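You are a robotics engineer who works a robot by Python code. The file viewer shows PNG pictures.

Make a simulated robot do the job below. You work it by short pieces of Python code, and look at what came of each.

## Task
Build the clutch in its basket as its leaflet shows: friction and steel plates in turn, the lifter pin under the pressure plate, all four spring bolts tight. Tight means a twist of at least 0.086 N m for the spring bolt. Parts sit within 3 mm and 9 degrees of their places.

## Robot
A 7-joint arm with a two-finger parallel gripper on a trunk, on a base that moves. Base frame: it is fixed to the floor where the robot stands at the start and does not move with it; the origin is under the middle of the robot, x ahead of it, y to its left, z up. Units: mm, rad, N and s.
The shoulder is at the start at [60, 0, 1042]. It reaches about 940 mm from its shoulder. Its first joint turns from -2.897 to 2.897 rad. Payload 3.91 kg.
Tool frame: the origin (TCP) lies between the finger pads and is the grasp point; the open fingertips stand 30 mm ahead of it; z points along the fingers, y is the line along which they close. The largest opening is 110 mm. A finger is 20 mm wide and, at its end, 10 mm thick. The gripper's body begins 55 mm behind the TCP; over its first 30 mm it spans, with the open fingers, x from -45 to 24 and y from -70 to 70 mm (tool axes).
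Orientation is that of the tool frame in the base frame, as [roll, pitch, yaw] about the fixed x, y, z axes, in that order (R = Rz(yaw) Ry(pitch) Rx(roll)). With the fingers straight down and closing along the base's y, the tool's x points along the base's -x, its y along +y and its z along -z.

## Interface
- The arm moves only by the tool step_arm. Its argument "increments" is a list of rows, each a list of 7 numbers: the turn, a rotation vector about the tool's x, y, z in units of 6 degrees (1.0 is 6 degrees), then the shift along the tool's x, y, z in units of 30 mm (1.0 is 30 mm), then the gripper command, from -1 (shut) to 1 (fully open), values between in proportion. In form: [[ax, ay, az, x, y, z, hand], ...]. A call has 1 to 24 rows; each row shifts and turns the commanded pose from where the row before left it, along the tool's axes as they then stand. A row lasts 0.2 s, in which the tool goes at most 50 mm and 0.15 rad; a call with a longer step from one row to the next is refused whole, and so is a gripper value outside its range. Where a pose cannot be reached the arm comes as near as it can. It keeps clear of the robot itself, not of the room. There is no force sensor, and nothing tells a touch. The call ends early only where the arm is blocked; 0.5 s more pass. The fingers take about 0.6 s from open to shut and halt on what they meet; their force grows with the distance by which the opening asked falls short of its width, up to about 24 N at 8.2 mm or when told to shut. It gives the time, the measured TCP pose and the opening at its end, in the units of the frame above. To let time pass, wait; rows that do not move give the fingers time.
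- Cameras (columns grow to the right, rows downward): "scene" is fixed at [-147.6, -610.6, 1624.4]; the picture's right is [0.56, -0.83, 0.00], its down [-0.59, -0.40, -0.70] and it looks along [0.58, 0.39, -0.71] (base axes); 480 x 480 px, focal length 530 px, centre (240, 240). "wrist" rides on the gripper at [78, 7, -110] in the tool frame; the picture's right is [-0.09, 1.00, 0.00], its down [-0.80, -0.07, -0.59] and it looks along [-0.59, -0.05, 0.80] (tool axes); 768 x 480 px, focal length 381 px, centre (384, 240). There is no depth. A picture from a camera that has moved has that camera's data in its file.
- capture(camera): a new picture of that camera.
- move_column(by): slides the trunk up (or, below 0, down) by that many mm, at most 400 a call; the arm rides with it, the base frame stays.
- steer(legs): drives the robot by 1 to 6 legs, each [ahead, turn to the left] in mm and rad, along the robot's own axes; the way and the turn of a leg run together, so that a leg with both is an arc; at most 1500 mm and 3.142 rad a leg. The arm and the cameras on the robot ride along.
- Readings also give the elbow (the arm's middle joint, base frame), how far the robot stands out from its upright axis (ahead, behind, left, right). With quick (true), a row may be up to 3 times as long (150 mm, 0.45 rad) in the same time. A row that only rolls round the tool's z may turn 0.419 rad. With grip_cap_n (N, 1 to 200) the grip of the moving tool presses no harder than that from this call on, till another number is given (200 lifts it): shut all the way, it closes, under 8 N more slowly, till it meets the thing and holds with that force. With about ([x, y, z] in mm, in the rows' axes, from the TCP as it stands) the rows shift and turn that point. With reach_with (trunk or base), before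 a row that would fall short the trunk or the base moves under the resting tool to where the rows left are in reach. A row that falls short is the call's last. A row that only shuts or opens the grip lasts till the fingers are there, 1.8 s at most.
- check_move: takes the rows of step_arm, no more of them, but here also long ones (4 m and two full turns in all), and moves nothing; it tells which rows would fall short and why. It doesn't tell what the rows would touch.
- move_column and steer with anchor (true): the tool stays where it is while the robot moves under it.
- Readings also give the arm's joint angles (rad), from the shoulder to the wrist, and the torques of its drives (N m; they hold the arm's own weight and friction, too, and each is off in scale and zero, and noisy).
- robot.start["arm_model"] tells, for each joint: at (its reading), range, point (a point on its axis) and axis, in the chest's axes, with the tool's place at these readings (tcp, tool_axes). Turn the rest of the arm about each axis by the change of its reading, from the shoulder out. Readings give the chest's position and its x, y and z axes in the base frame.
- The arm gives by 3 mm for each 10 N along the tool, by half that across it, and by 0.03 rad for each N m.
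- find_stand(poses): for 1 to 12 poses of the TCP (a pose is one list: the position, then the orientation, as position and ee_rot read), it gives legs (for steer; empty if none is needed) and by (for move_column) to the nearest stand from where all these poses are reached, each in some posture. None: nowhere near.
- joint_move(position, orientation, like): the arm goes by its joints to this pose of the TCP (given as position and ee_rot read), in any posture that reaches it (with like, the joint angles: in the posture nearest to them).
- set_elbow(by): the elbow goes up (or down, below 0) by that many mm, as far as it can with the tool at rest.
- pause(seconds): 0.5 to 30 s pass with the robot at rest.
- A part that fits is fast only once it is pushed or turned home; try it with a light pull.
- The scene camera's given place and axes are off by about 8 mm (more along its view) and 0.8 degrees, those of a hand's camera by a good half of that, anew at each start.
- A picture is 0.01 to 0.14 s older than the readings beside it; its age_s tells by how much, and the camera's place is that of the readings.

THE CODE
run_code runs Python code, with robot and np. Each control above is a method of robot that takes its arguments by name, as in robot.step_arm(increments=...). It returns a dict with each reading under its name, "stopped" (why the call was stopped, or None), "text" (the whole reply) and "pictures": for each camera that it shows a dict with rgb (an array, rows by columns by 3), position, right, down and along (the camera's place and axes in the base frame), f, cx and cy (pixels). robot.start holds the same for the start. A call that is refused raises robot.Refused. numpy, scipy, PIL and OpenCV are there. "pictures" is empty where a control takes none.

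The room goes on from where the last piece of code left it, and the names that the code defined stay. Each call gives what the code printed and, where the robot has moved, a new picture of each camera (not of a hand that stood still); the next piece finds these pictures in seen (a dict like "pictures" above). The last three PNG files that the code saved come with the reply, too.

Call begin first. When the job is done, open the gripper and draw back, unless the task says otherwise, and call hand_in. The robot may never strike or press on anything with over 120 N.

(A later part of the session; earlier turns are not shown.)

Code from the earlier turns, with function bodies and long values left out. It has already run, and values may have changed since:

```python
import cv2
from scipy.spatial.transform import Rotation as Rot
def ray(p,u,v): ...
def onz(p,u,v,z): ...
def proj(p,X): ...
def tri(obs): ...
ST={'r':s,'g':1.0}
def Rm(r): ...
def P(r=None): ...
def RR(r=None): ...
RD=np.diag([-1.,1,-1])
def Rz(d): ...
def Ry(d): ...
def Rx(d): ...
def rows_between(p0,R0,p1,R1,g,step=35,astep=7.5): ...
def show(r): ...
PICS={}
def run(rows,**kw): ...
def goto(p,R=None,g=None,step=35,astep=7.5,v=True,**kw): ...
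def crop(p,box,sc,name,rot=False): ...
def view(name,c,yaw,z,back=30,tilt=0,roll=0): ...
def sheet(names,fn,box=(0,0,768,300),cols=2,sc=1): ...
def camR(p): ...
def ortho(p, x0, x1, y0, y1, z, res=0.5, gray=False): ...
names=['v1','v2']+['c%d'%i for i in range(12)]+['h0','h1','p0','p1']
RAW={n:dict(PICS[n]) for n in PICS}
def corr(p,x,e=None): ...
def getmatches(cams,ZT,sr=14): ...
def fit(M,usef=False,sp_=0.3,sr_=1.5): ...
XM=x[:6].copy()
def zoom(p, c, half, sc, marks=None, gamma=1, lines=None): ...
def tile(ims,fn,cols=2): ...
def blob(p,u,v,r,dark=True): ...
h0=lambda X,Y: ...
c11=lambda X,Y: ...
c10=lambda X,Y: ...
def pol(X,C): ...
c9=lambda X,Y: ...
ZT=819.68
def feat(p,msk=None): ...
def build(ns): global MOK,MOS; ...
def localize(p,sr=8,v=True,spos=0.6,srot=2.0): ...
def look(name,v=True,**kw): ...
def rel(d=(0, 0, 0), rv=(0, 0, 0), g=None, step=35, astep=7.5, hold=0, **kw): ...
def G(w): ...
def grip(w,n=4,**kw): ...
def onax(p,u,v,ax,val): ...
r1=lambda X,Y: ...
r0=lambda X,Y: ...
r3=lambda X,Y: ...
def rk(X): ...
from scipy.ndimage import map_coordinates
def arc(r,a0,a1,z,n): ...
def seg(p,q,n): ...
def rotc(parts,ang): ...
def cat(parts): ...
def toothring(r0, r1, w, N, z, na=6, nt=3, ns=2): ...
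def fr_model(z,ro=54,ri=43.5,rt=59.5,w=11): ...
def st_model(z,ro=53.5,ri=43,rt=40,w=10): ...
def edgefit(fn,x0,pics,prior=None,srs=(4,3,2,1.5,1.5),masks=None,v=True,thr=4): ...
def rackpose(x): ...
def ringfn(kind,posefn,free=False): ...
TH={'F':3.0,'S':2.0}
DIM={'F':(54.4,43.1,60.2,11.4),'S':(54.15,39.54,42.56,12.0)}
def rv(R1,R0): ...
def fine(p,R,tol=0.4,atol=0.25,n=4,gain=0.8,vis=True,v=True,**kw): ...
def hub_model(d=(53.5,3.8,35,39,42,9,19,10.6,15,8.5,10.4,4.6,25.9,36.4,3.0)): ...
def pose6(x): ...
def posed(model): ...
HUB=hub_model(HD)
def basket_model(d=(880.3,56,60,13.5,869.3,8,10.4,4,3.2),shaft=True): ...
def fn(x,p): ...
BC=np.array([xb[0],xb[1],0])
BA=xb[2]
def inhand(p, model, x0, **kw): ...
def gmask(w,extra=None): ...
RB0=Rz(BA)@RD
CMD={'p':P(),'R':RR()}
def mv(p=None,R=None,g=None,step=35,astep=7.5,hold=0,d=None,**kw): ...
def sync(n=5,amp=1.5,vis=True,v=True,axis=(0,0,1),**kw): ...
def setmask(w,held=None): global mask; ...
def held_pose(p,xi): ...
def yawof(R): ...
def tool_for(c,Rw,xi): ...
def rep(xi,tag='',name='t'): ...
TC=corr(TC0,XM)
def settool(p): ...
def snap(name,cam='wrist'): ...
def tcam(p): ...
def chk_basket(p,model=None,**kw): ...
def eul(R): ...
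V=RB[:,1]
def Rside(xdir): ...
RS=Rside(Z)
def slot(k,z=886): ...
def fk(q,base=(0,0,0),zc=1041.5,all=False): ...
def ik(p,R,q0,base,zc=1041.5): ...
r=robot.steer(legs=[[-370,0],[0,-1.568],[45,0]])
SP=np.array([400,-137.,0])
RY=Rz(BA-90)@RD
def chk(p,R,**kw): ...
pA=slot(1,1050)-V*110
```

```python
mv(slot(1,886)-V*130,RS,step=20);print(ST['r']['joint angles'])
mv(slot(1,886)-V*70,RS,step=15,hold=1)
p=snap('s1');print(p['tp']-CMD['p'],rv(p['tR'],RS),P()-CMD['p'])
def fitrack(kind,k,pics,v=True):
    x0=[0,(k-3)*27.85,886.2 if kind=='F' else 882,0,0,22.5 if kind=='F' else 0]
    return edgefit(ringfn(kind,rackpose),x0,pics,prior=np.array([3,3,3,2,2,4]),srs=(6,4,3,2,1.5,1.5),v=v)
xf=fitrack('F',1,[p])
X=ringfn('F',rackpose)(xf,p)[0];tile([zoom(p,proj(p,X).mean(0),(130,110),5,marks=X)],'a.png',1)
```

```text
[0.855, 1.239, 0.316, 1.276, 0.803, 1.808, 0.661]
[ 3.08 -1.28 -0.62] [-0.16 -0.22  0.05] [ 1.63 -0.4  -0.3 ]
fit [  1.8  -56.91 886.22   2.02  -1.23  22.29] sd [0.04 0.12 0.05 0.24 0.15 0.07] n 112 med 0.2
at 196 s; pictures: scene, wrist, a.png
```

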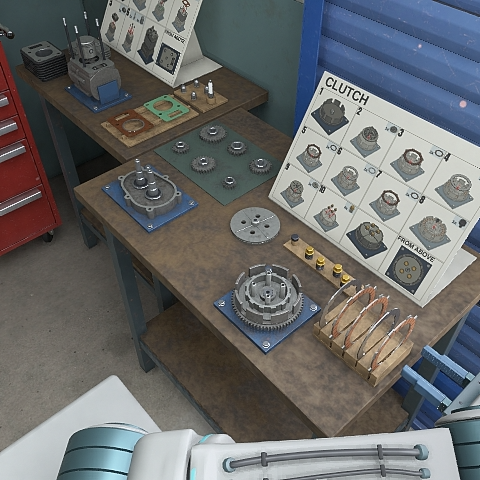

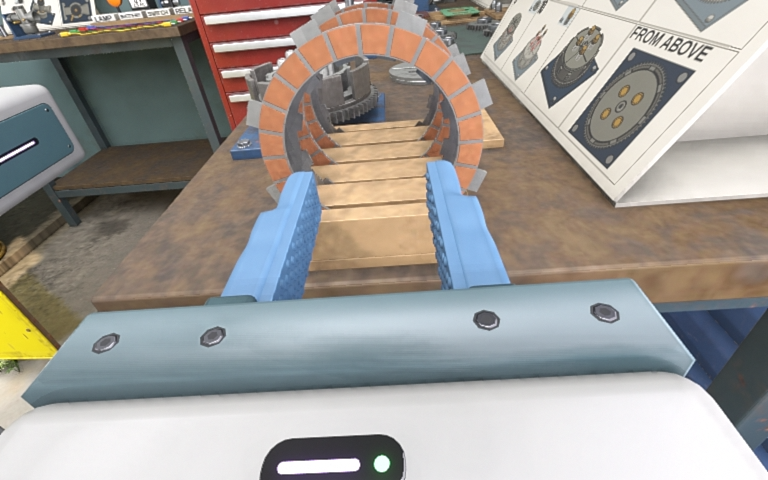

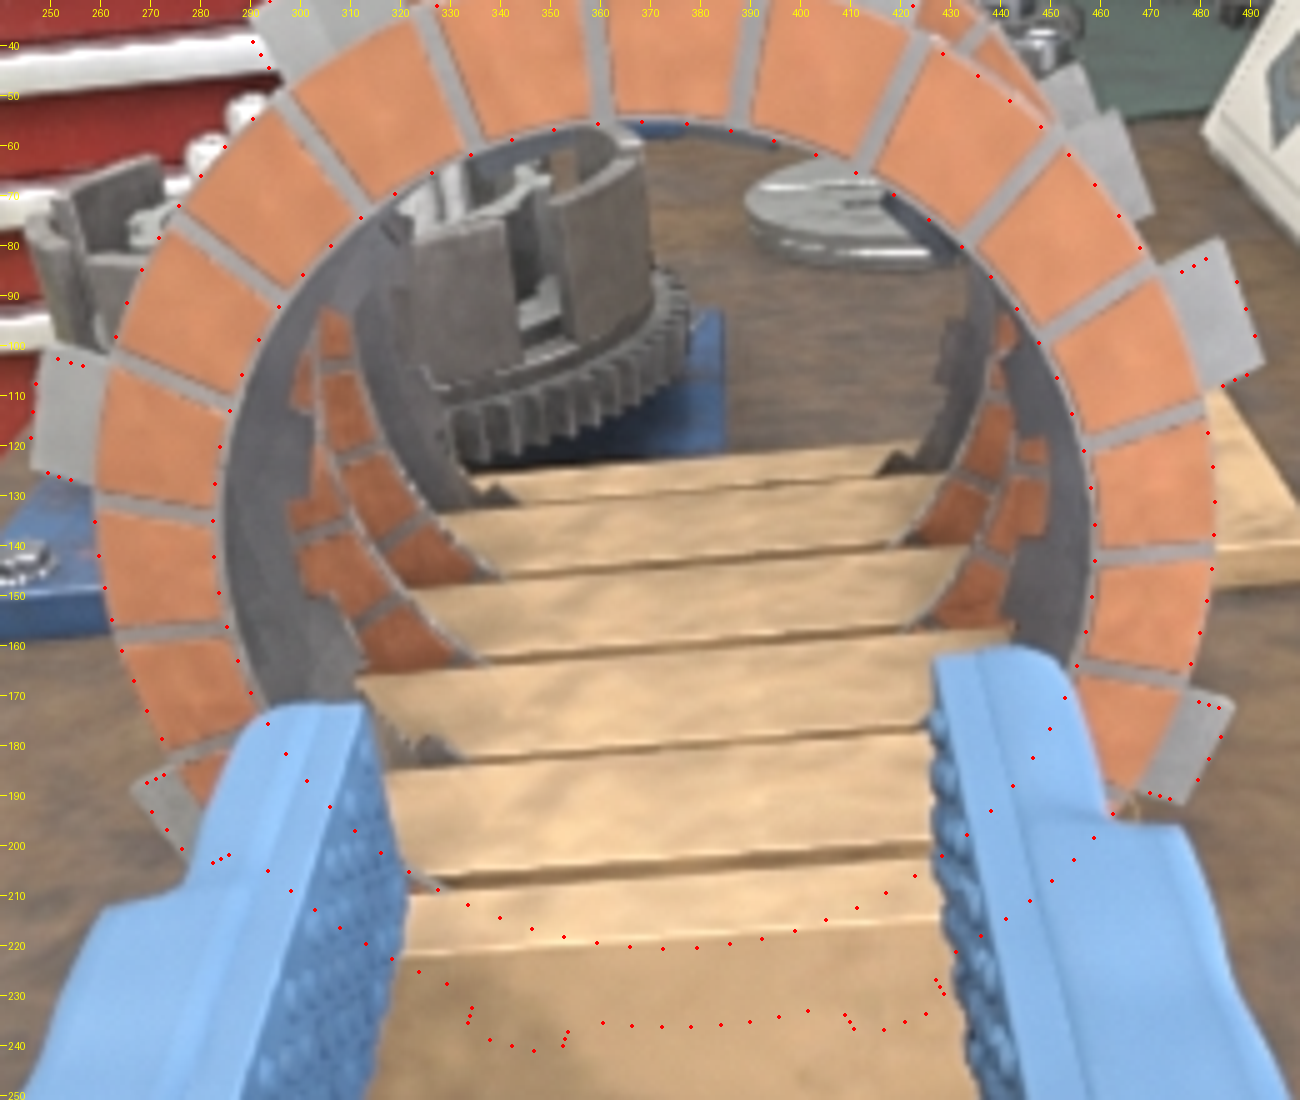

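```python
def fitrack(kind,k,pics,v=True):
    x0=[0,(k-3)*27.85,886.2 if kind=='F' else 882,0,0,22.5 if kind=='F' else 0]
    return edgefit(ringfn(kind,rackpose),x0,pics,prior=np.array([3,3,3,.1,.1,4]),srs=(6,4,3,2,1.5,1.5),v=v)
def align_rack(kind,k,back):
    p=snap('s');x=fitrack(kind,k,[p]);c,R=rackpose(x)
    d=c-V*back-p['tp'];mv(d=d,step=8,hold=1);return x
align_rack('F',1,45)
align_rack('F',1,22)
p=snap('s2');x=fitrack('F',1,[p]);print('ring in tool',p['tR'].T@(rackpose(x)[0]-p['tp']))
print(grip(60,3));print(grip(75,5))
```

```text
fit [  2.2  -56.78 886.61  -0.02   0.05  21.95] sd [0.05 0.13 0.05 0.09 0.09 0.06] n 89 med 0.22
fit [  0.47 -55.96 886.5    0.07  -0.09  22.59] sd [0.04 0.11 0.04 0.09 0.09 0.07] n 116 med 0.26
fit [ -0.02 -54.17 886.27  -0.03  -0.04  22.06] sd [0.04 0.1  0.04 0.09 0.08 0.06] n 99 med 0.25
ring in tool [-0.78 -0.32 22.23]
60.3
67.4
at 205 s; pictures: scene, wrist
```

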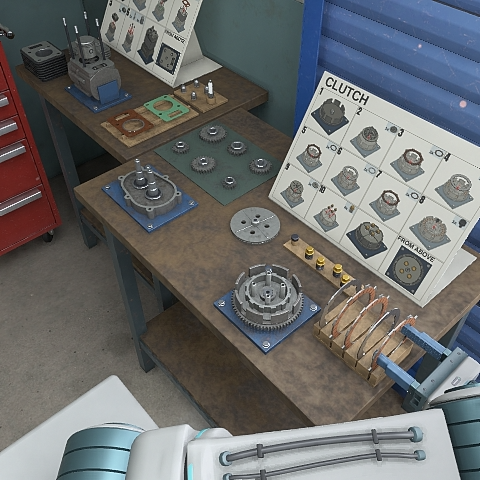

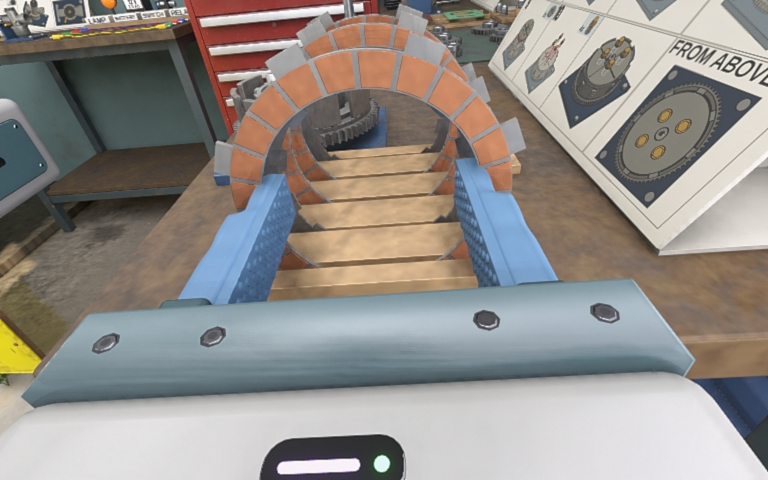

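```python
print(grip(80,2))
def ring_in_hand(kind,x0,name='t',prior=(3,3,3,3,3,4),v=True,w=None,srs=(6,4,3,2,1.5,1.5)):
    p=PICS[name];m=(fr_model if kind=='F' else st_model)(TH[kind]/2,*DIM[kind])
    return inhand(p,m,x0,masks=[gmask(w or ST['r']['grip_width'])],prior=np.array(prior,float),srs=srs,v=v)
snap('t');xi,q=ring_in_hand('F',[0,0,-22,0,0,22.5])
mv(d=(0,0,6),step=3);snap('t');xi,q=ring_in_hand('F',xi)
mv(d=(0,0,32),step=8);snap('t');xi,q=ring_in_hand('F',xi);print(ST['r']['grip_width'])
```

```text
67.5
fit [  0.67  -0.09 -21.64  -0.07  -0.54  22.12] sd [0.04 0.04 0.09 0.15 0.13 0.08] n 90 med 0.21
fit [  0.5   -0.09 -22.41   0.21   1.06  22.02] sd [0.04 0.04 0.09 0.12 0.11 0.06] n 94 med 0.22
fit [ -0.21   0.05 -21.46   0.14   1.19  22.07] sd [0.04 0.04 0.09 0.13 0.1  0.06] n 109 med 0.25
67.5
at 215 s; pictures: scene, wrist
```

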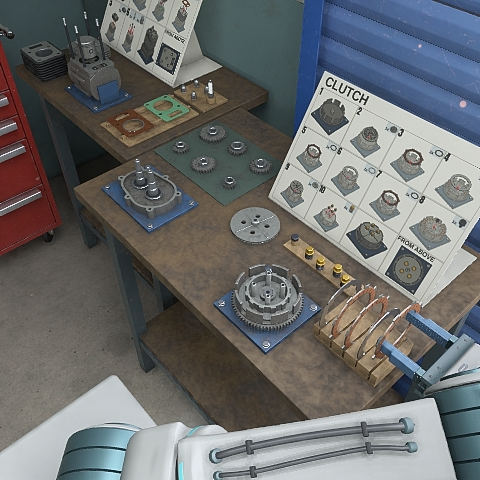

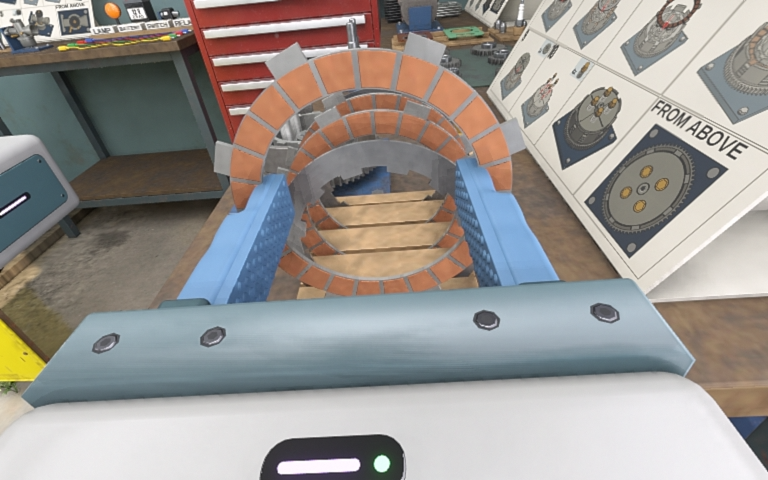

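```python
def rack_to_down():
    mv(d=-V*40,step=20);mv(slot(1,1000)-V*80,step=25);mv(slot(1,1060)-V*80,RY,step=25,astep=6)
rack_to_down()
mv([SP[0],SP[1],1040],step=30);mv([SP[0],SP[1],880],step=25,hold=1)
def ringmask(xi,w):
    c,R=pose6(xi);m=gmask(w)
    for a in range(0,360,10):
        q=np.vstack([arc(r_,a-5,a+15,0,2)[0] for r_ in(38,62)]);q=(q@R.T+c)@RD
        cv2.fillConvexPoly(m,cv2.convexHull(np.round(proj(TC,q)).astype(np.int32)),0)
    return m
snap('t');xi,q=ring_in_hand('F',xi);mask=ringmask(xi,67)
sync(3);print(ST['r']['grip_width'],ST['r']['joint angles'])
```

```text
fit [  0.42   0.16 -22.84  -1.16   0.54  21.91] sd [0.04 0.03 0.08 0.12 0.1  0.05] n 114 med 0.27
sync [ 0.2   0.43 -1.23] sd [0.33 0.15 0.38] [-0.01 -0.44  0.16] sd [0.05 0.02 0.02]
67.5 [-0.562, 0.677, 0.255, 1.747, -0.241, 0.742, 2.515]
at 232 s; pictures: scene, wrist
```

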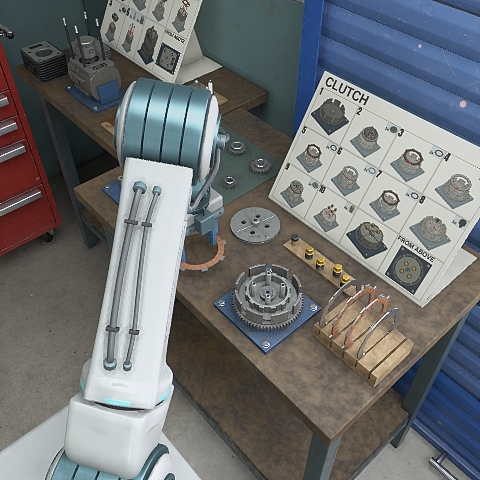

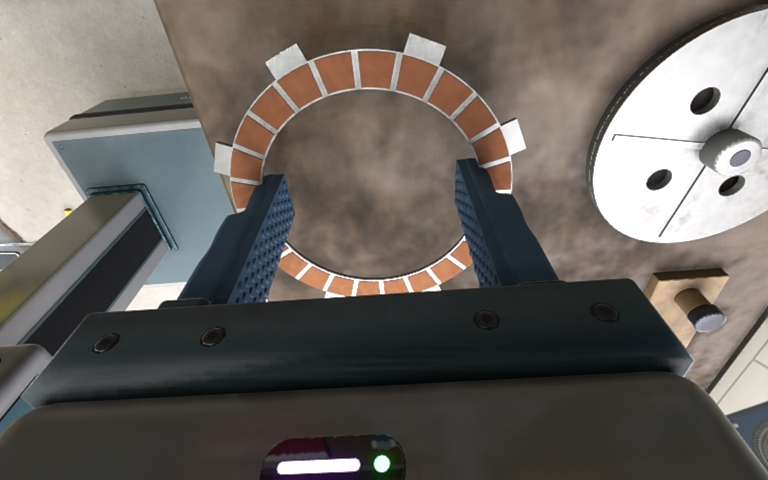

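```python
TIP=30.8
def servo(p,R,tol=0.3,atol=0.2,n=4,v=True,**kw):
    # correct the commanded-pose estimate from the camera, and move again
    p=np.array(p,float)
    for i in range(n+1):
        mv(p,R,hold=1,**kw);q=look('t',v=False);e=q['tp']-p;a=rv(q['tR'],R)
        if (np.linalg.norm(e[:2])<tol and abs(e[2])<max(.4,tol) and np.abs(a).max()<atol) or i==n: break
        CMD['p']=CMD['p']+e*.8;CMD['R']=Rot.from_rotvec(a*.8,degrees=True).as_matrix()@CMD['R']
    if v: print('servo',i,'err',e,a)
    return q
def fitflat(kind,x0,name='t',prior=(3,3,.5,.3,.3,4),w=None,**kw):
    m=(fr_model if kind=='F' else st_model)(TH[kind]/2,*DIM[kind])
    return edgefit(posed(m),x0,[PICS[name]],prior=np.array(prior,float),srs=(6,4,3,2,1.5,1.5),masks=[gmask(w or ST['r']['grip_width'])],**kw)
servo([SP[0],SP[1],ZT+TIP+2],RY,step=10)
mv(d=(0,0,-1.7));p=look('t');c,R=held_pose(p,xi)
print(grip(60,4));look('t')
xw=fitflat('F',[c[0],c[1],ZT+1.5,0,0,yawof(R)],prior=(3,3,2,.3,.3,4))
```

```text
servo 4 err [ 1.04 -0.23  0.79] [0.13 0.36 0.26]
loc n 20 dTCP [ 0.55 -0.75  1.22] drot(mrad) [-1.53  0.48  2.16] med 0.2
59.7
loc n 19 dTCP [-0.09 -0.92 -0.16] drot(mrad) [-0.75  1.39  0.14] med 0.17
fit [ 400.63 -136.99  821.66   -0.     -0.01  -83.53] sd [0.03 0.03 0.08 0.08 0.1  0.04] n 115 med 0.19
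at 242 s; pictures: scene, wrist
```

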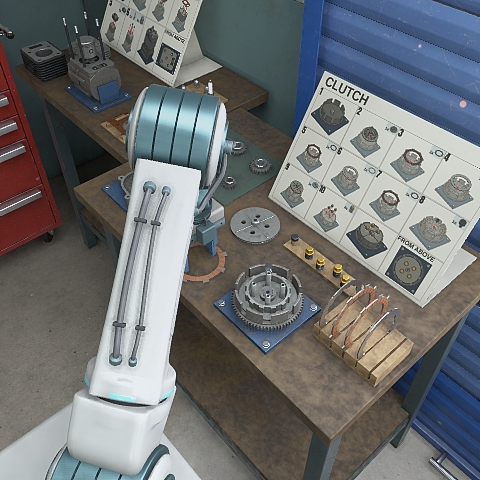

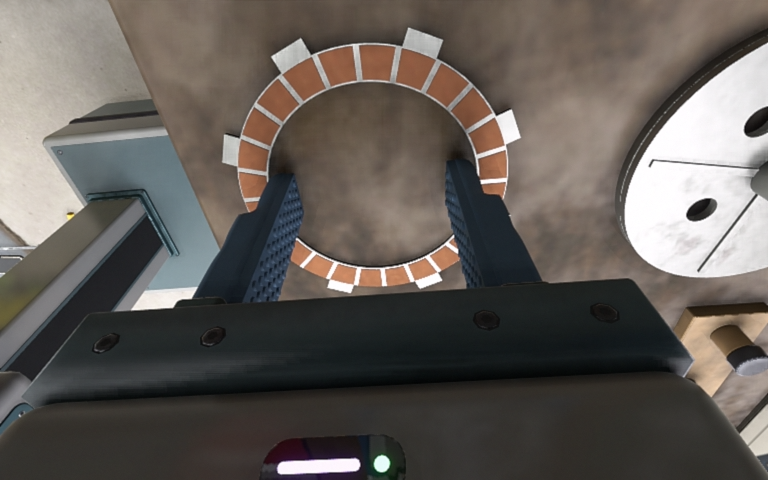

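```python
Rg=Rz(xw[5])@RD;pg=np.array([xw[0],xw[1],ZT+TIP+2.5])
mv(d=(0,0,2));mv(pg,Rg,hold=1)
for i in range(6):
    q=look('t',v=False);raw=settool(corr(RAW['t'],XM))
    print(i,q['tp']-pg,rv(q['tR'],Rg),'raw',raw['tp']-pg,rv(raw['tR'],Rg),ST['r']['time_s'])
    if i<3: mv(hold=1)
    else: ST['r']=robot.pause(seconds=1)
```

```text
0 [ 0.24 -0.37  0.9 ] [-0.16 -0.02 -0.43] raw [-0.14 -0.08  0.48] [-0.16  0.1  -0.14] 243.0
1 [0.81 0.02 1.24] [-0.19  0.15 -0.13] raw [-0.18  0.13  0.57] [-0.15  0.1  -0.26] 243.4
2 [0.76 0.05 1.27] [-0.18  0.14 -0.19] raw [-0.24  0.13  0.67] [-0.15  0.1  -0.3 ] 243.9
3 [0.77 0.02 1.23] [-0.18  0.13 -0.19] raw [-0.24  0.13  0.67] [-0.15  0.09 -0.3 ] 244.4
4 [0.78 0.02 1.24] [-0.18  0.13 -0.19] raw [-0.24  0.14  0.57] [-0.14  0.09 -0.3 ] 245.4
5 [0.77 0.02 1.2 ] [-0.18  0.13 -0.19] raw [-0.24  0.13  0.57] [-0.15  0.1  -0.3 ] 246.4
at 247 s; pictures: scene, wrist
```

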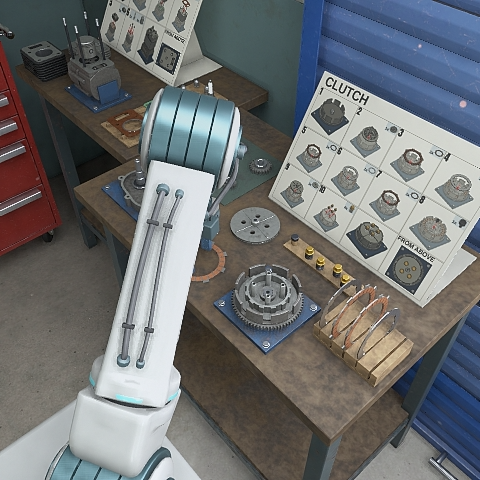

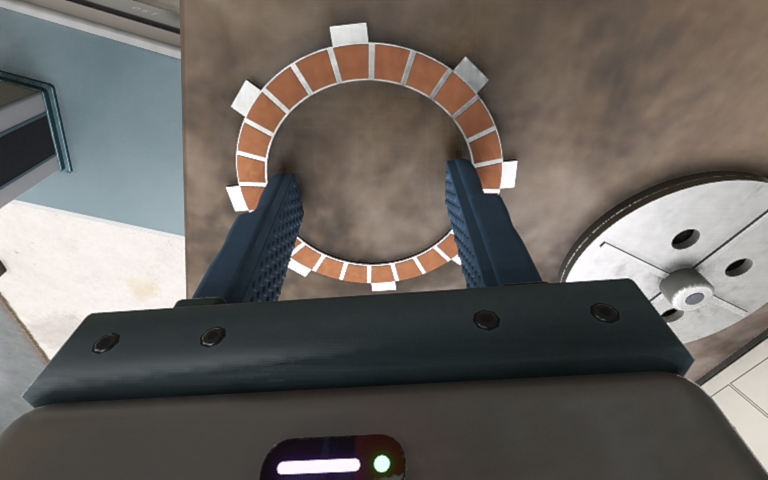

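```python
def servo(p,R,tol=0.3,atol=0.2,n=3,v=True,**kw):
    p=np.array(p,float)
    for i in range(n+1):
        mv(p,R,hold=3,**kw);q=look('t',v=False);e=q['tp']-p;a=rv(q['tR'],R)
        if (np.linalg.norm(e[:2])<tol and abs(e[2])<max(.4,tol) and np.abs(a).max()<atol) or i==n: break
        CMD['p']=CMD['p']+e*.7;CMD['R']=Rot.from_rotvec(a*.7,degrees=True).as_matrix()@CMD['R']
    if v: print('servo',i,'err',e,a)
    return q
servo(pg,Rg,tol=.5)
mv([xw[0],xw[1],ZT+TIP-0.2],hold=2,step=2);p=look('t');print(p['tp'][2]-ZT)
print(grip(80,6))
mv(d=(0,0,8),step=4,hold=2);look('t');xi,q=ring_in_hand('F',[0,0,-29,0,0,0]);print(PICS['t']['tp'][2]-ZT,ST['r']['grip_width'])
mv(d=(0,0,20),step=10,hold=2);look('t');xi,q=ring_in_hand('F',xi);print(ST['r']['grip_width'])
```

```text
servo 3 err [ 0.45 -0.01 -0.45] [-0.07  0.34 -0.23]
loc n 33 dTCP [-0.47 -0.83  0.58] drot(mrad) [-1.69  2.59 -1.55] med 0.3
30.863228533078313
67.8
loc n 33 dTCP [ 0.2  -0.53  0.5 ] drot(mrad) [-1.01  1.18  0.31] med 0.3
fit [  0.23  -0.09 -28.61   0.08   0.03   0.25] sd [0.03 0.03 0.08 0.11 0.09 0.05] n 115 med 0.21
38.16653014897872 67.8
loc n 36 dTCP [-0.87 -0.27  0.81] drot(mrad) [-0.62  1.97 -0.21] med 0.21
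fit [  0.38  -0.25 -29.25   0.06  -0.57   0.45] sd [0.04 0.03 0.09 0.12 0.09 0.05] n 128 med 0.25
67.9
at 261 s; pictures: scene, wrist
```

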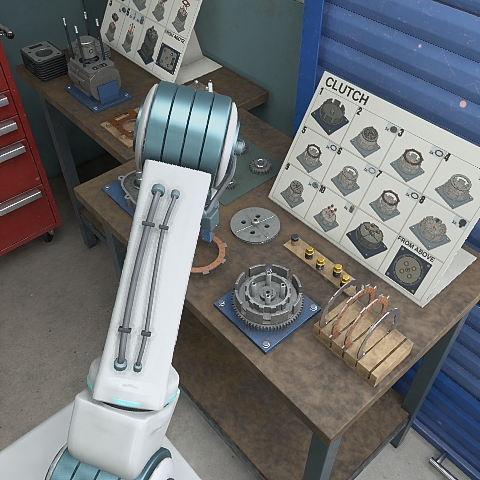

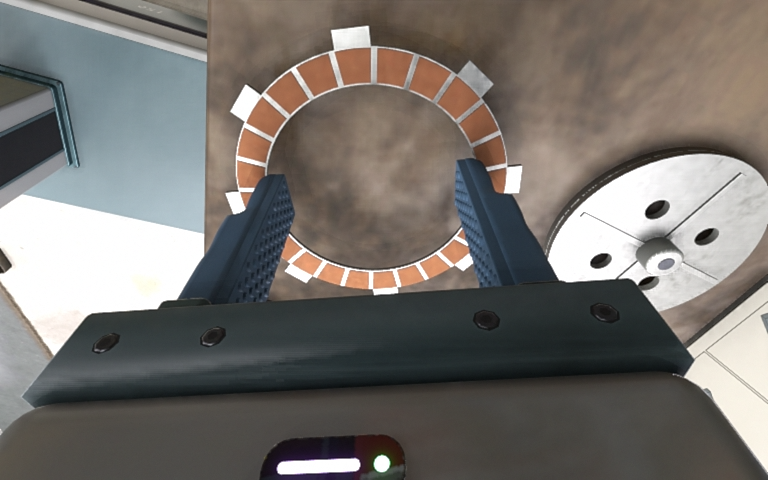

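```python
mv(d=(0,0,75),step=25)
xi,q=ring_in_hand('F',[0.3,-0.15,-29.3,0,0,0.3],prior=(2,2,.05,.1,.1,2));mask=ringmask(xi,67)
tp,tR=tool_for([BC[0],BC[1],920],Rz(BA),xi);mv(tp,tR,step=25,hold=2)
tp,tR=tool_for([BC[0],BC[1],886],Rz(BA),xi);servo(tp,tR,step=10)
xi2,q=ring_in_hand('F',xi,prior=(2,2,.05,.1,.1,2));c,R=rep(xi2)
def hubchk(name='t',z=855.7): return edgefit(posed(HUB),[BC[0],BC[1],z,0,0,BA],[PICS[name]],prior=np.array([2,2,2,.01,.01,2]),srs=(2,1.5,1.5))
hubchk()
tile([zoom(PICS['t'],(375,155),(165,145),4)],'a.png',1)
```

```text
fit [  0.33  -0.17 -29.28  -0.07  -0.03   0.32] sd [0.03 0.03 0.04 0.08 0.08 0.05] n 137 med 0.37
servo 1 err [ 0.08 -0.2   0.37] [-0.03  0.12 -0.12]
fit [  0.27  -0.09 -29.25  -0.09  -0.08   0.28] sd [0.03 0.03 0.04 0.07 0.07 0.05] n 132 med 0.36
 off [-0.12 -0.2 ] z 886.31 yaw -0.16 tilt [0.05 0.07] cmd-z -0.3 read z 914.8
fit [ 374.56 -317.63  855.6     0.     -0.    -15.37] sd [0.06 0.04 0.11 0.01 0.01 0.07] n 180 med 0.23
at 270 s; pictures: scene, wrist, a.png
```

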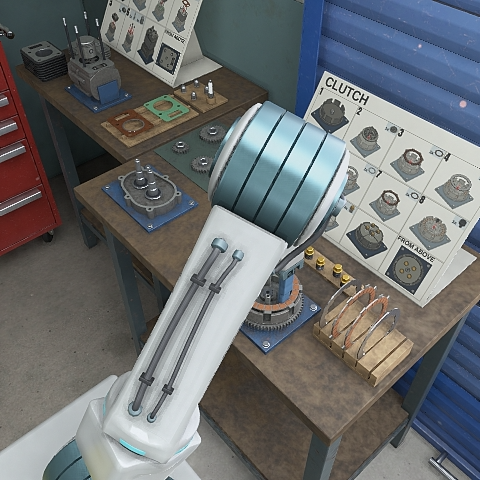

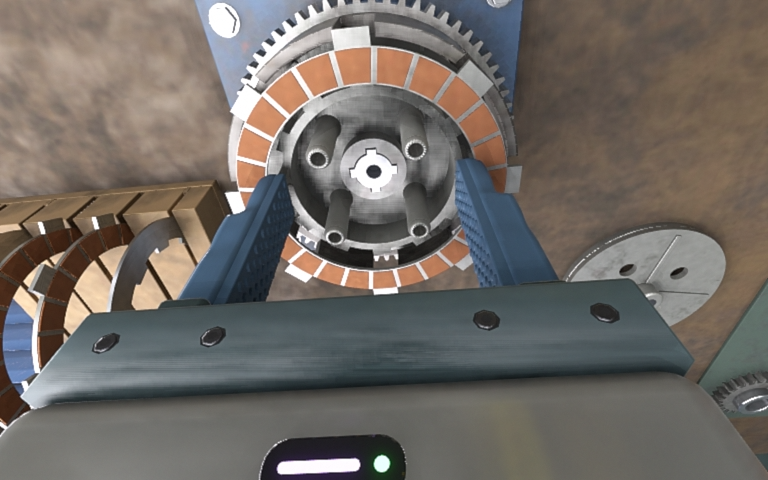

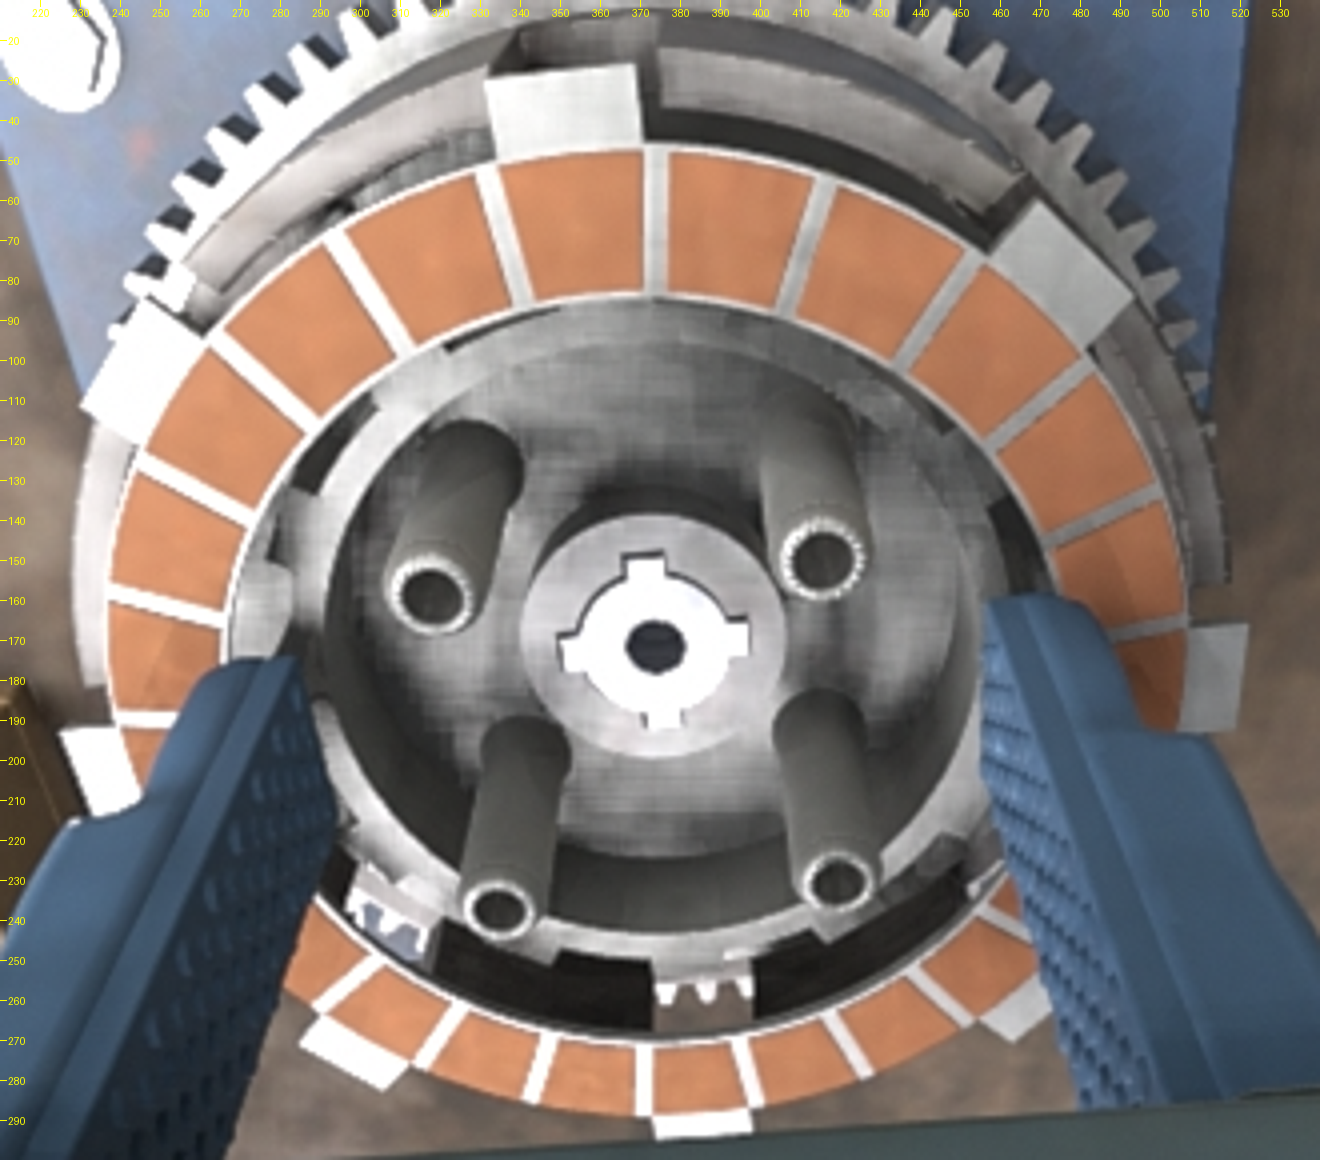

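```python
tp,tR=tool_for([BC[0]-.05,BC[1]-.05,878.6],Rz(BA),xi);servo(tp,tR,step=3,n=2)
xi2,q=ring_in_hand('F',xi,prior=(2,2,1,1,1,2));c,R=rep(xi)
tile([zoom(PICS['t'],(375,155),(165,145),4)],'a.png',1)
```

```text
servo 2 err [ 0.26 -0.08  0.35] [-0.04  0.18 -0.14]
fit [  0.18  -0.07 -28.94  -0.18   0.23   0.29] sd [0.03 0.03 0.08 0.1  0.09 0.05] n 135 med 0.25
 off [ 0.06 -0.12] z 878.93 yaw -0.14 tilt [0.14 0.06] cmd-z -0.3 read z 907.4
at 277 s; pictures: scene, wrist, a.png
```

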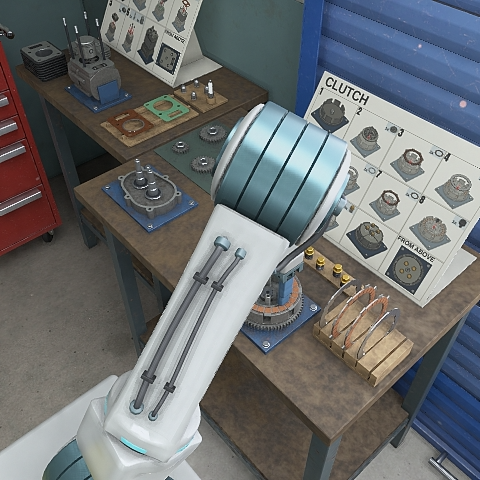

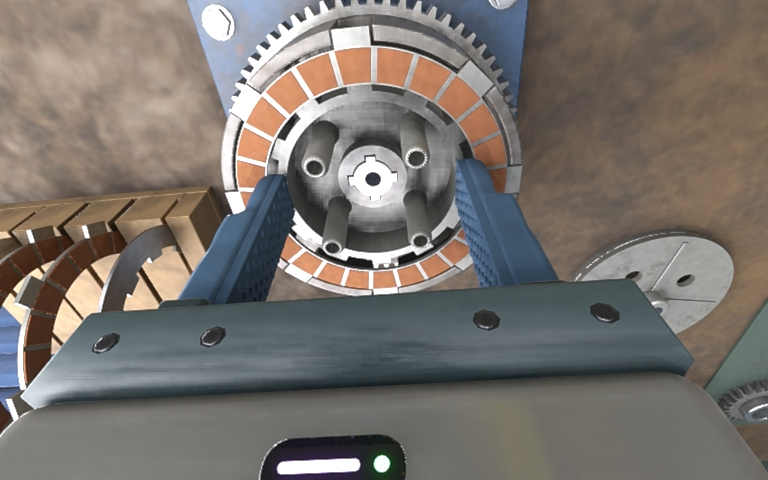

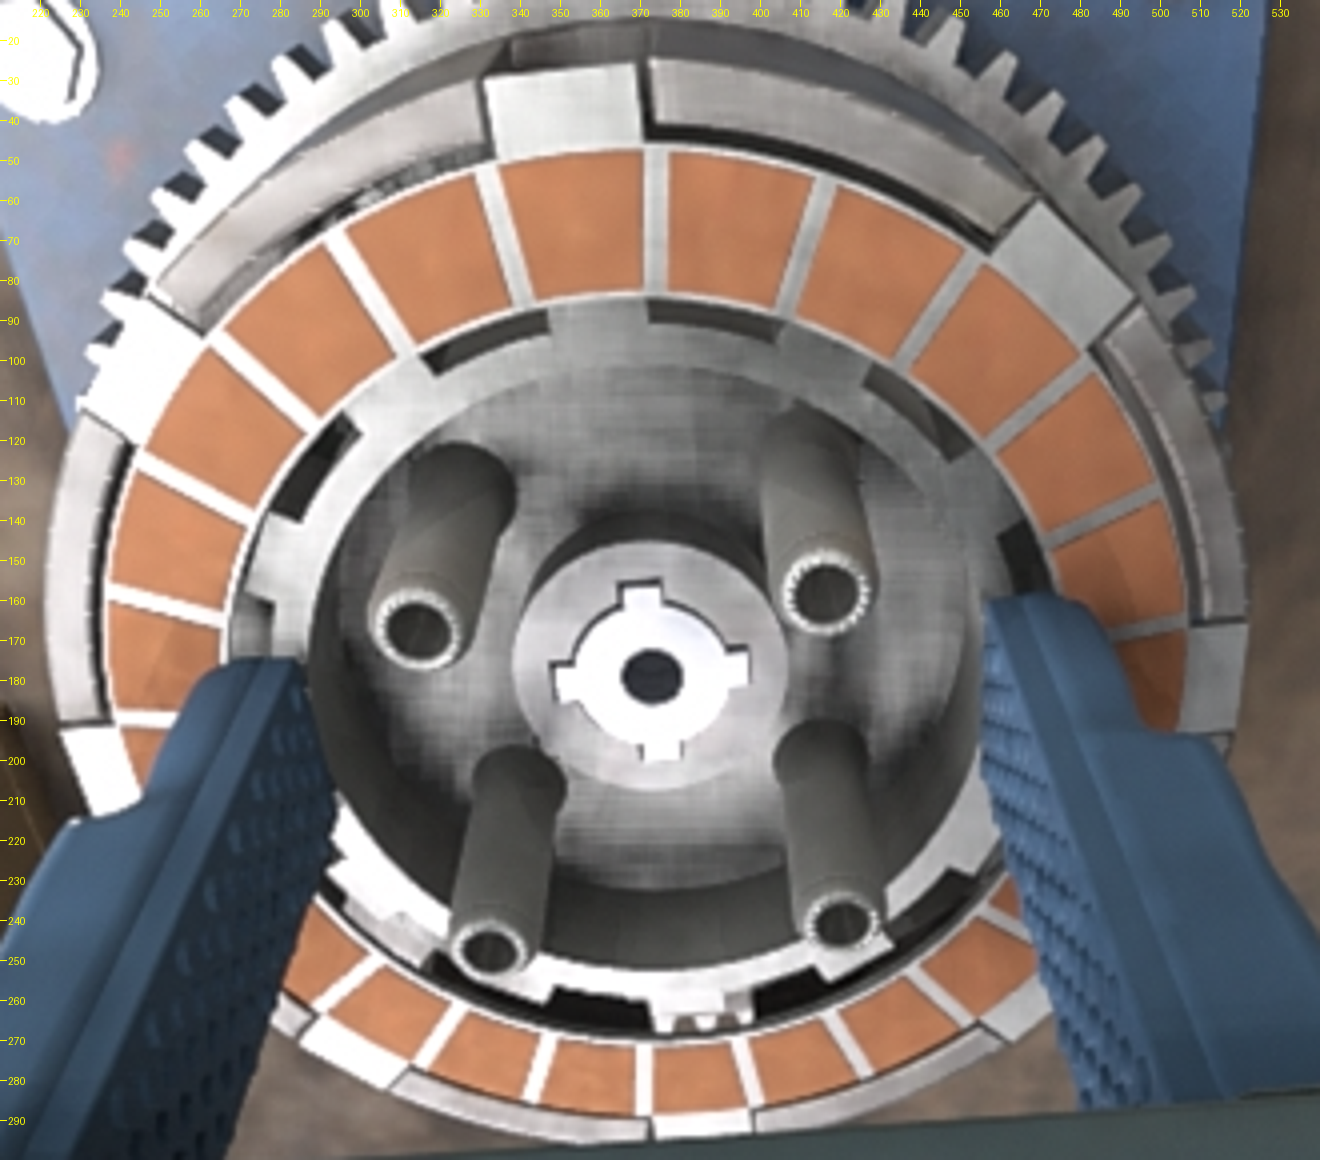

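```python
print(grip(58,4));setmask(58)
mv(d=(0,0,25),step=10,hold=3);p=look('F1')
def scanz(kind,name,zs,ph=None):
    # edge score of the ring's top face at several heights
    p=PICS[name];im=cv2.GaussianBlur(p['rgb'].astype(np.float32),(0,0),.7);out=[]
    X0_,T0=(fr_model if kind=='F' else st_model)(0,*DIM[kind])
    for z in zs:
        X=X0_@Rz(BA).T+[BC[0],BC[1],z];T=T0@Rz(BA).T
        uv=proj(p,X);t=proj(p,X+.1*T)-uv;t/=np.linalg.norm(t,axis=1)[:,None];n=np.c_[-t[:,1],t[:,0]]
        f=lambda q:np.stack([map_coordinates(im[...,c],[q[:,1]-.5,q[:,0]-.5],order=1,mode='nearest') for c in range(3)],-1)
        out.append(np.minimum(np.linalg.norm(f(uv+n*.7)-f(uv-n*.7),axis=1),60).mean())
    return np.array(out)
X=fr_model(0,*DIM['F'])[0]@Rz(BA).T+[BC[0],BC[1],862.7]
tile([zoom(p,(375,140),(150,135),4,marks=X)],'a.png',1)
```

```text
58.0
loc n 165 dTCP [0.01 0.78 0.49] drot(mrad) [-0.38  0.29  0.65] med 0.12
at 281 s; pictures: scene, wrist, a.png
```

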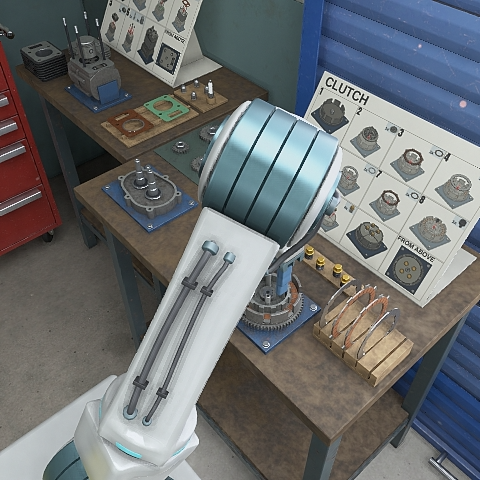

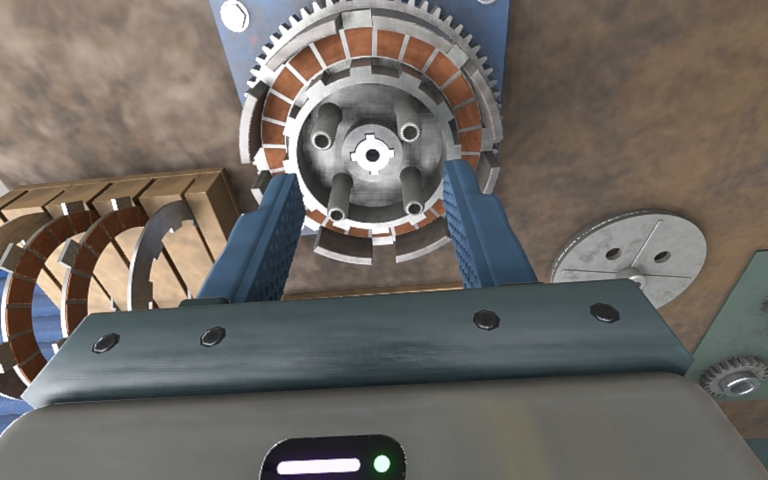

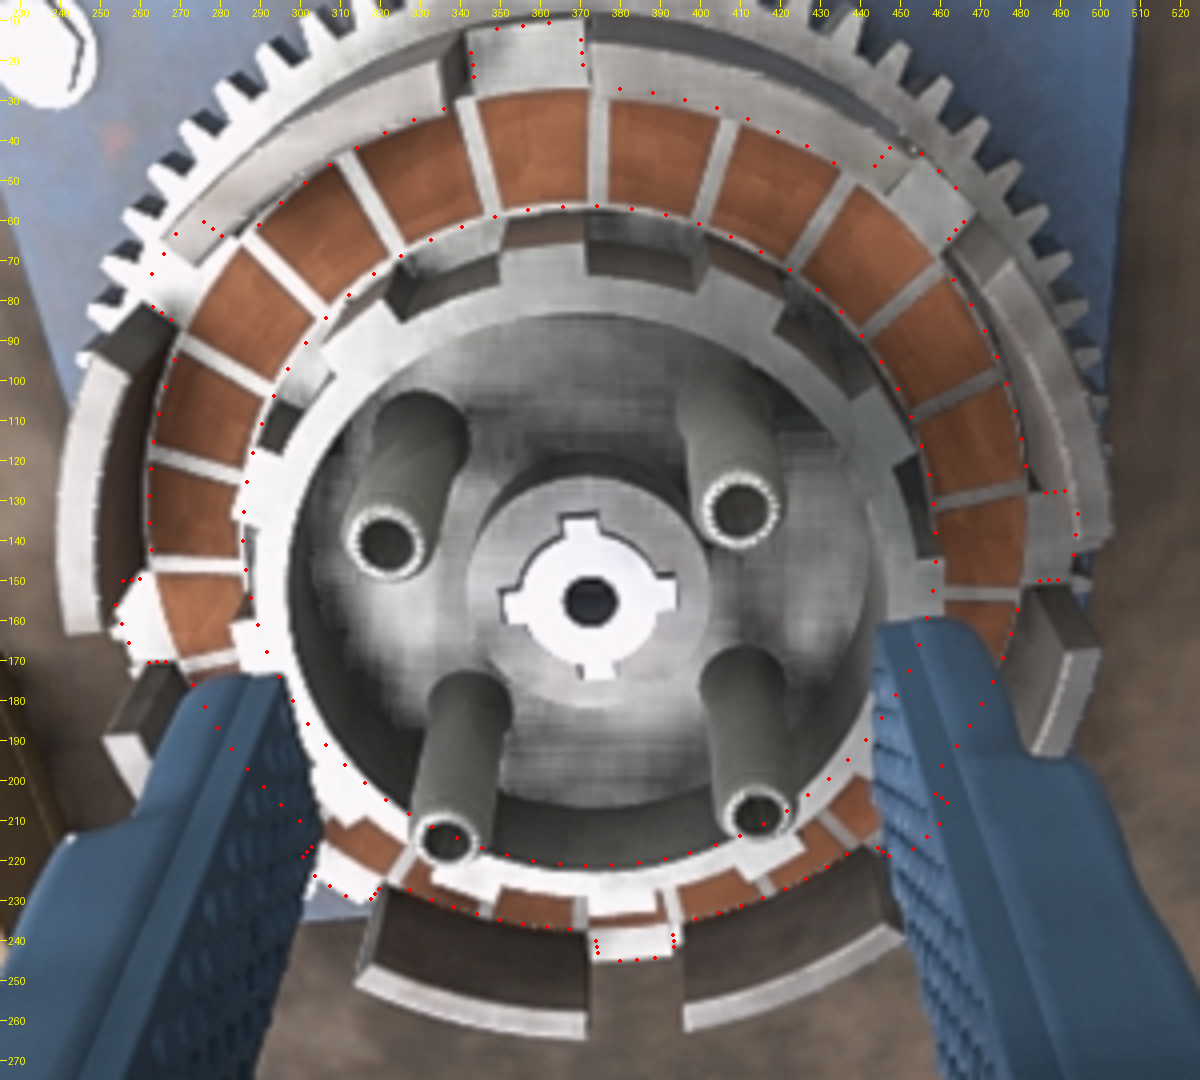

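```python
def go_rack(kind,k):
    z=886 if kind=='F' else 882
    p=CMD['p'].copy();p[2]=1050;mv(p,g=G(42));setmask(42)
    mv(slot(1,1060)-V*90,RY)
    mv(slot(1,1000)-V*100,RS)
    mv(slot(1,z)-V*70,RS,step=20)
    mv(slot(k,z)-V*55,RS,step=15,hold=2)
    print(ST['r']['joint angles'])
    return align_rack(kind,k,45)
x=go_rack('S',2)
p=snap('s');x=fitrack('S',2,[p]);X=ringfn('S',rackpose)(x,p)[0];tile([zoom(p,(375,150),(150,140),4,marks=X)],'a.png',1)
```

```text
[0.946, 1.243, 0.625, 1.543, 0.681, 1.464, 0.702]
fit [ -0.18 -26.99 882.33   0.03  -0.02   0.2 ] sd [0.03 0.11 0.05 0.09 0.09 0.08] n 122 med 0.25
fit [  0.71 -27.66 882.6    0.05  -0.01   0.27] sd [0.03 0.1  0.04 0.09 0.09 0.08] n 130 med 0.28
at 293 s; pictures: scene, wrist, a.png
```

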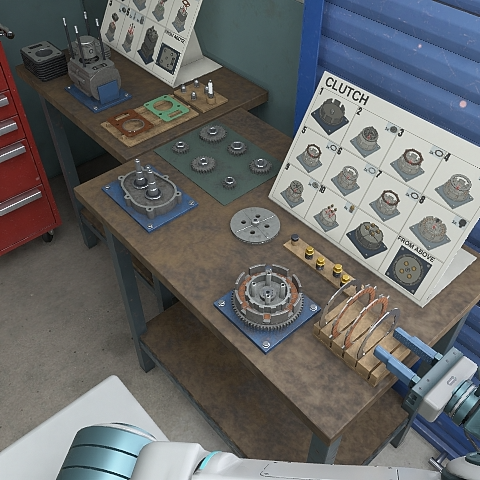

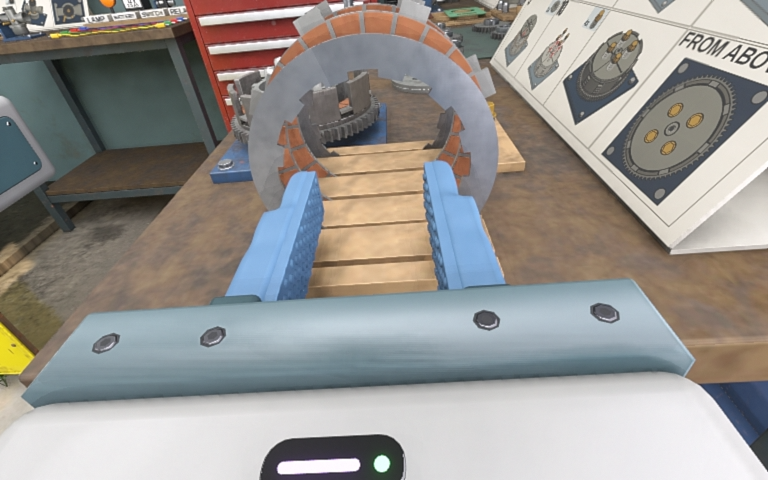

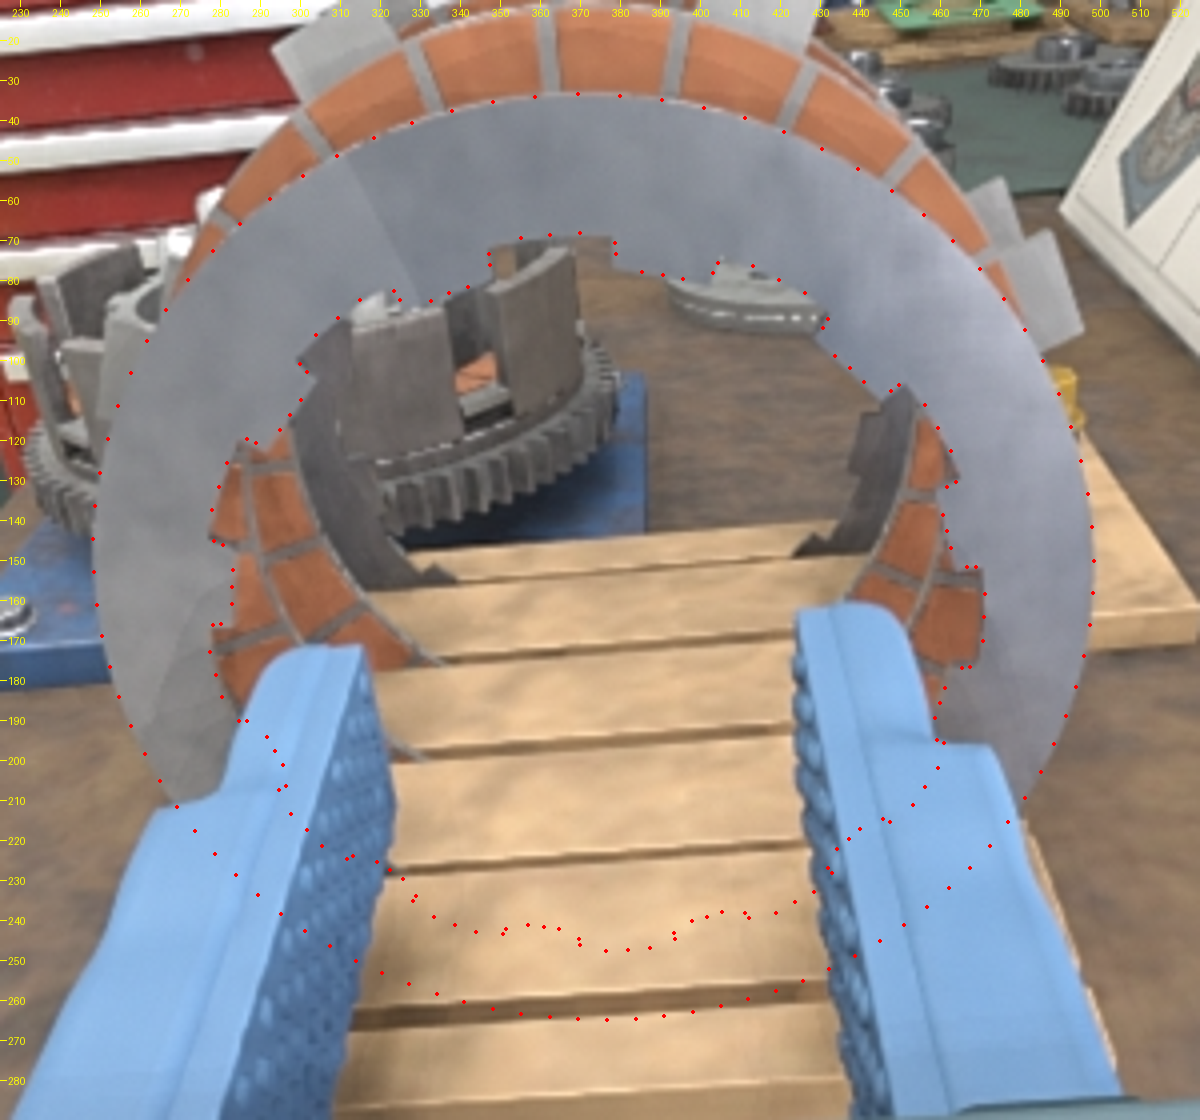

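```python
def take_rack(kind,k):
    align_rack(kind,k,22);mv(hold=2)
    p=snap('s2');x=fitrack(kind,k,[p]);print('ring in tool',p['tR'].T@(rackpose(x)[0]-p['tp']))
    print(grip(60 if kind=='F' else 53,3));print(grip(80 if kind=='F' else 73,6))
    snap('t');xi,q=ring_in_hand(kind,[0,0,-22,0,0,22.5 if kind=='F' else 0])
    mv(d=(0,0,6),step=3,hold=1);snap('t');xi,q=ring_in_hand(kind,xi)
    mv(d=(0,0,32),step=8,hold=1);snap('t');xi,q=ring_in_hand(kind,xi);print(ST['r']['grip_width'])
    return xi
xi=take_rack('S',2)
```

```text
fit [  0.72 -27.71 882.58   0.04  -0.     0.27] sd [0.03 0.1  0.04 0.09 0.09 0.08] n 132 med 0.28
fit [  0.26 -27.56 883.38  -0.    -0.02   0.29] sd [0.03 0.08 0.04 0.09 0.08 0.08] n 112 med 0.19
ring in tool [-0.9   0.13 22.09]
53.1
58.7
fit [  0.59  -0.16 -22.17   0.45   0.72  -0.29] sd [0.05 0.04 0.1  0.17 0.17 0.08] n 97 med 0.23
fit [  0.51  -0.04 -22.94   0.67   2.44   0.03] sd [0.04 0.04 0.11 0.2  0.16 0.1 ] n 106 med 0.24
fit [  0.32  -0.14 -22.61   0.68   1.51   0.11] sd [0.04 0.04 0.1  0.17 0.12 0.08] n 117 med 0.27
58.7
at 304 s; pictures: scene, wrist
```

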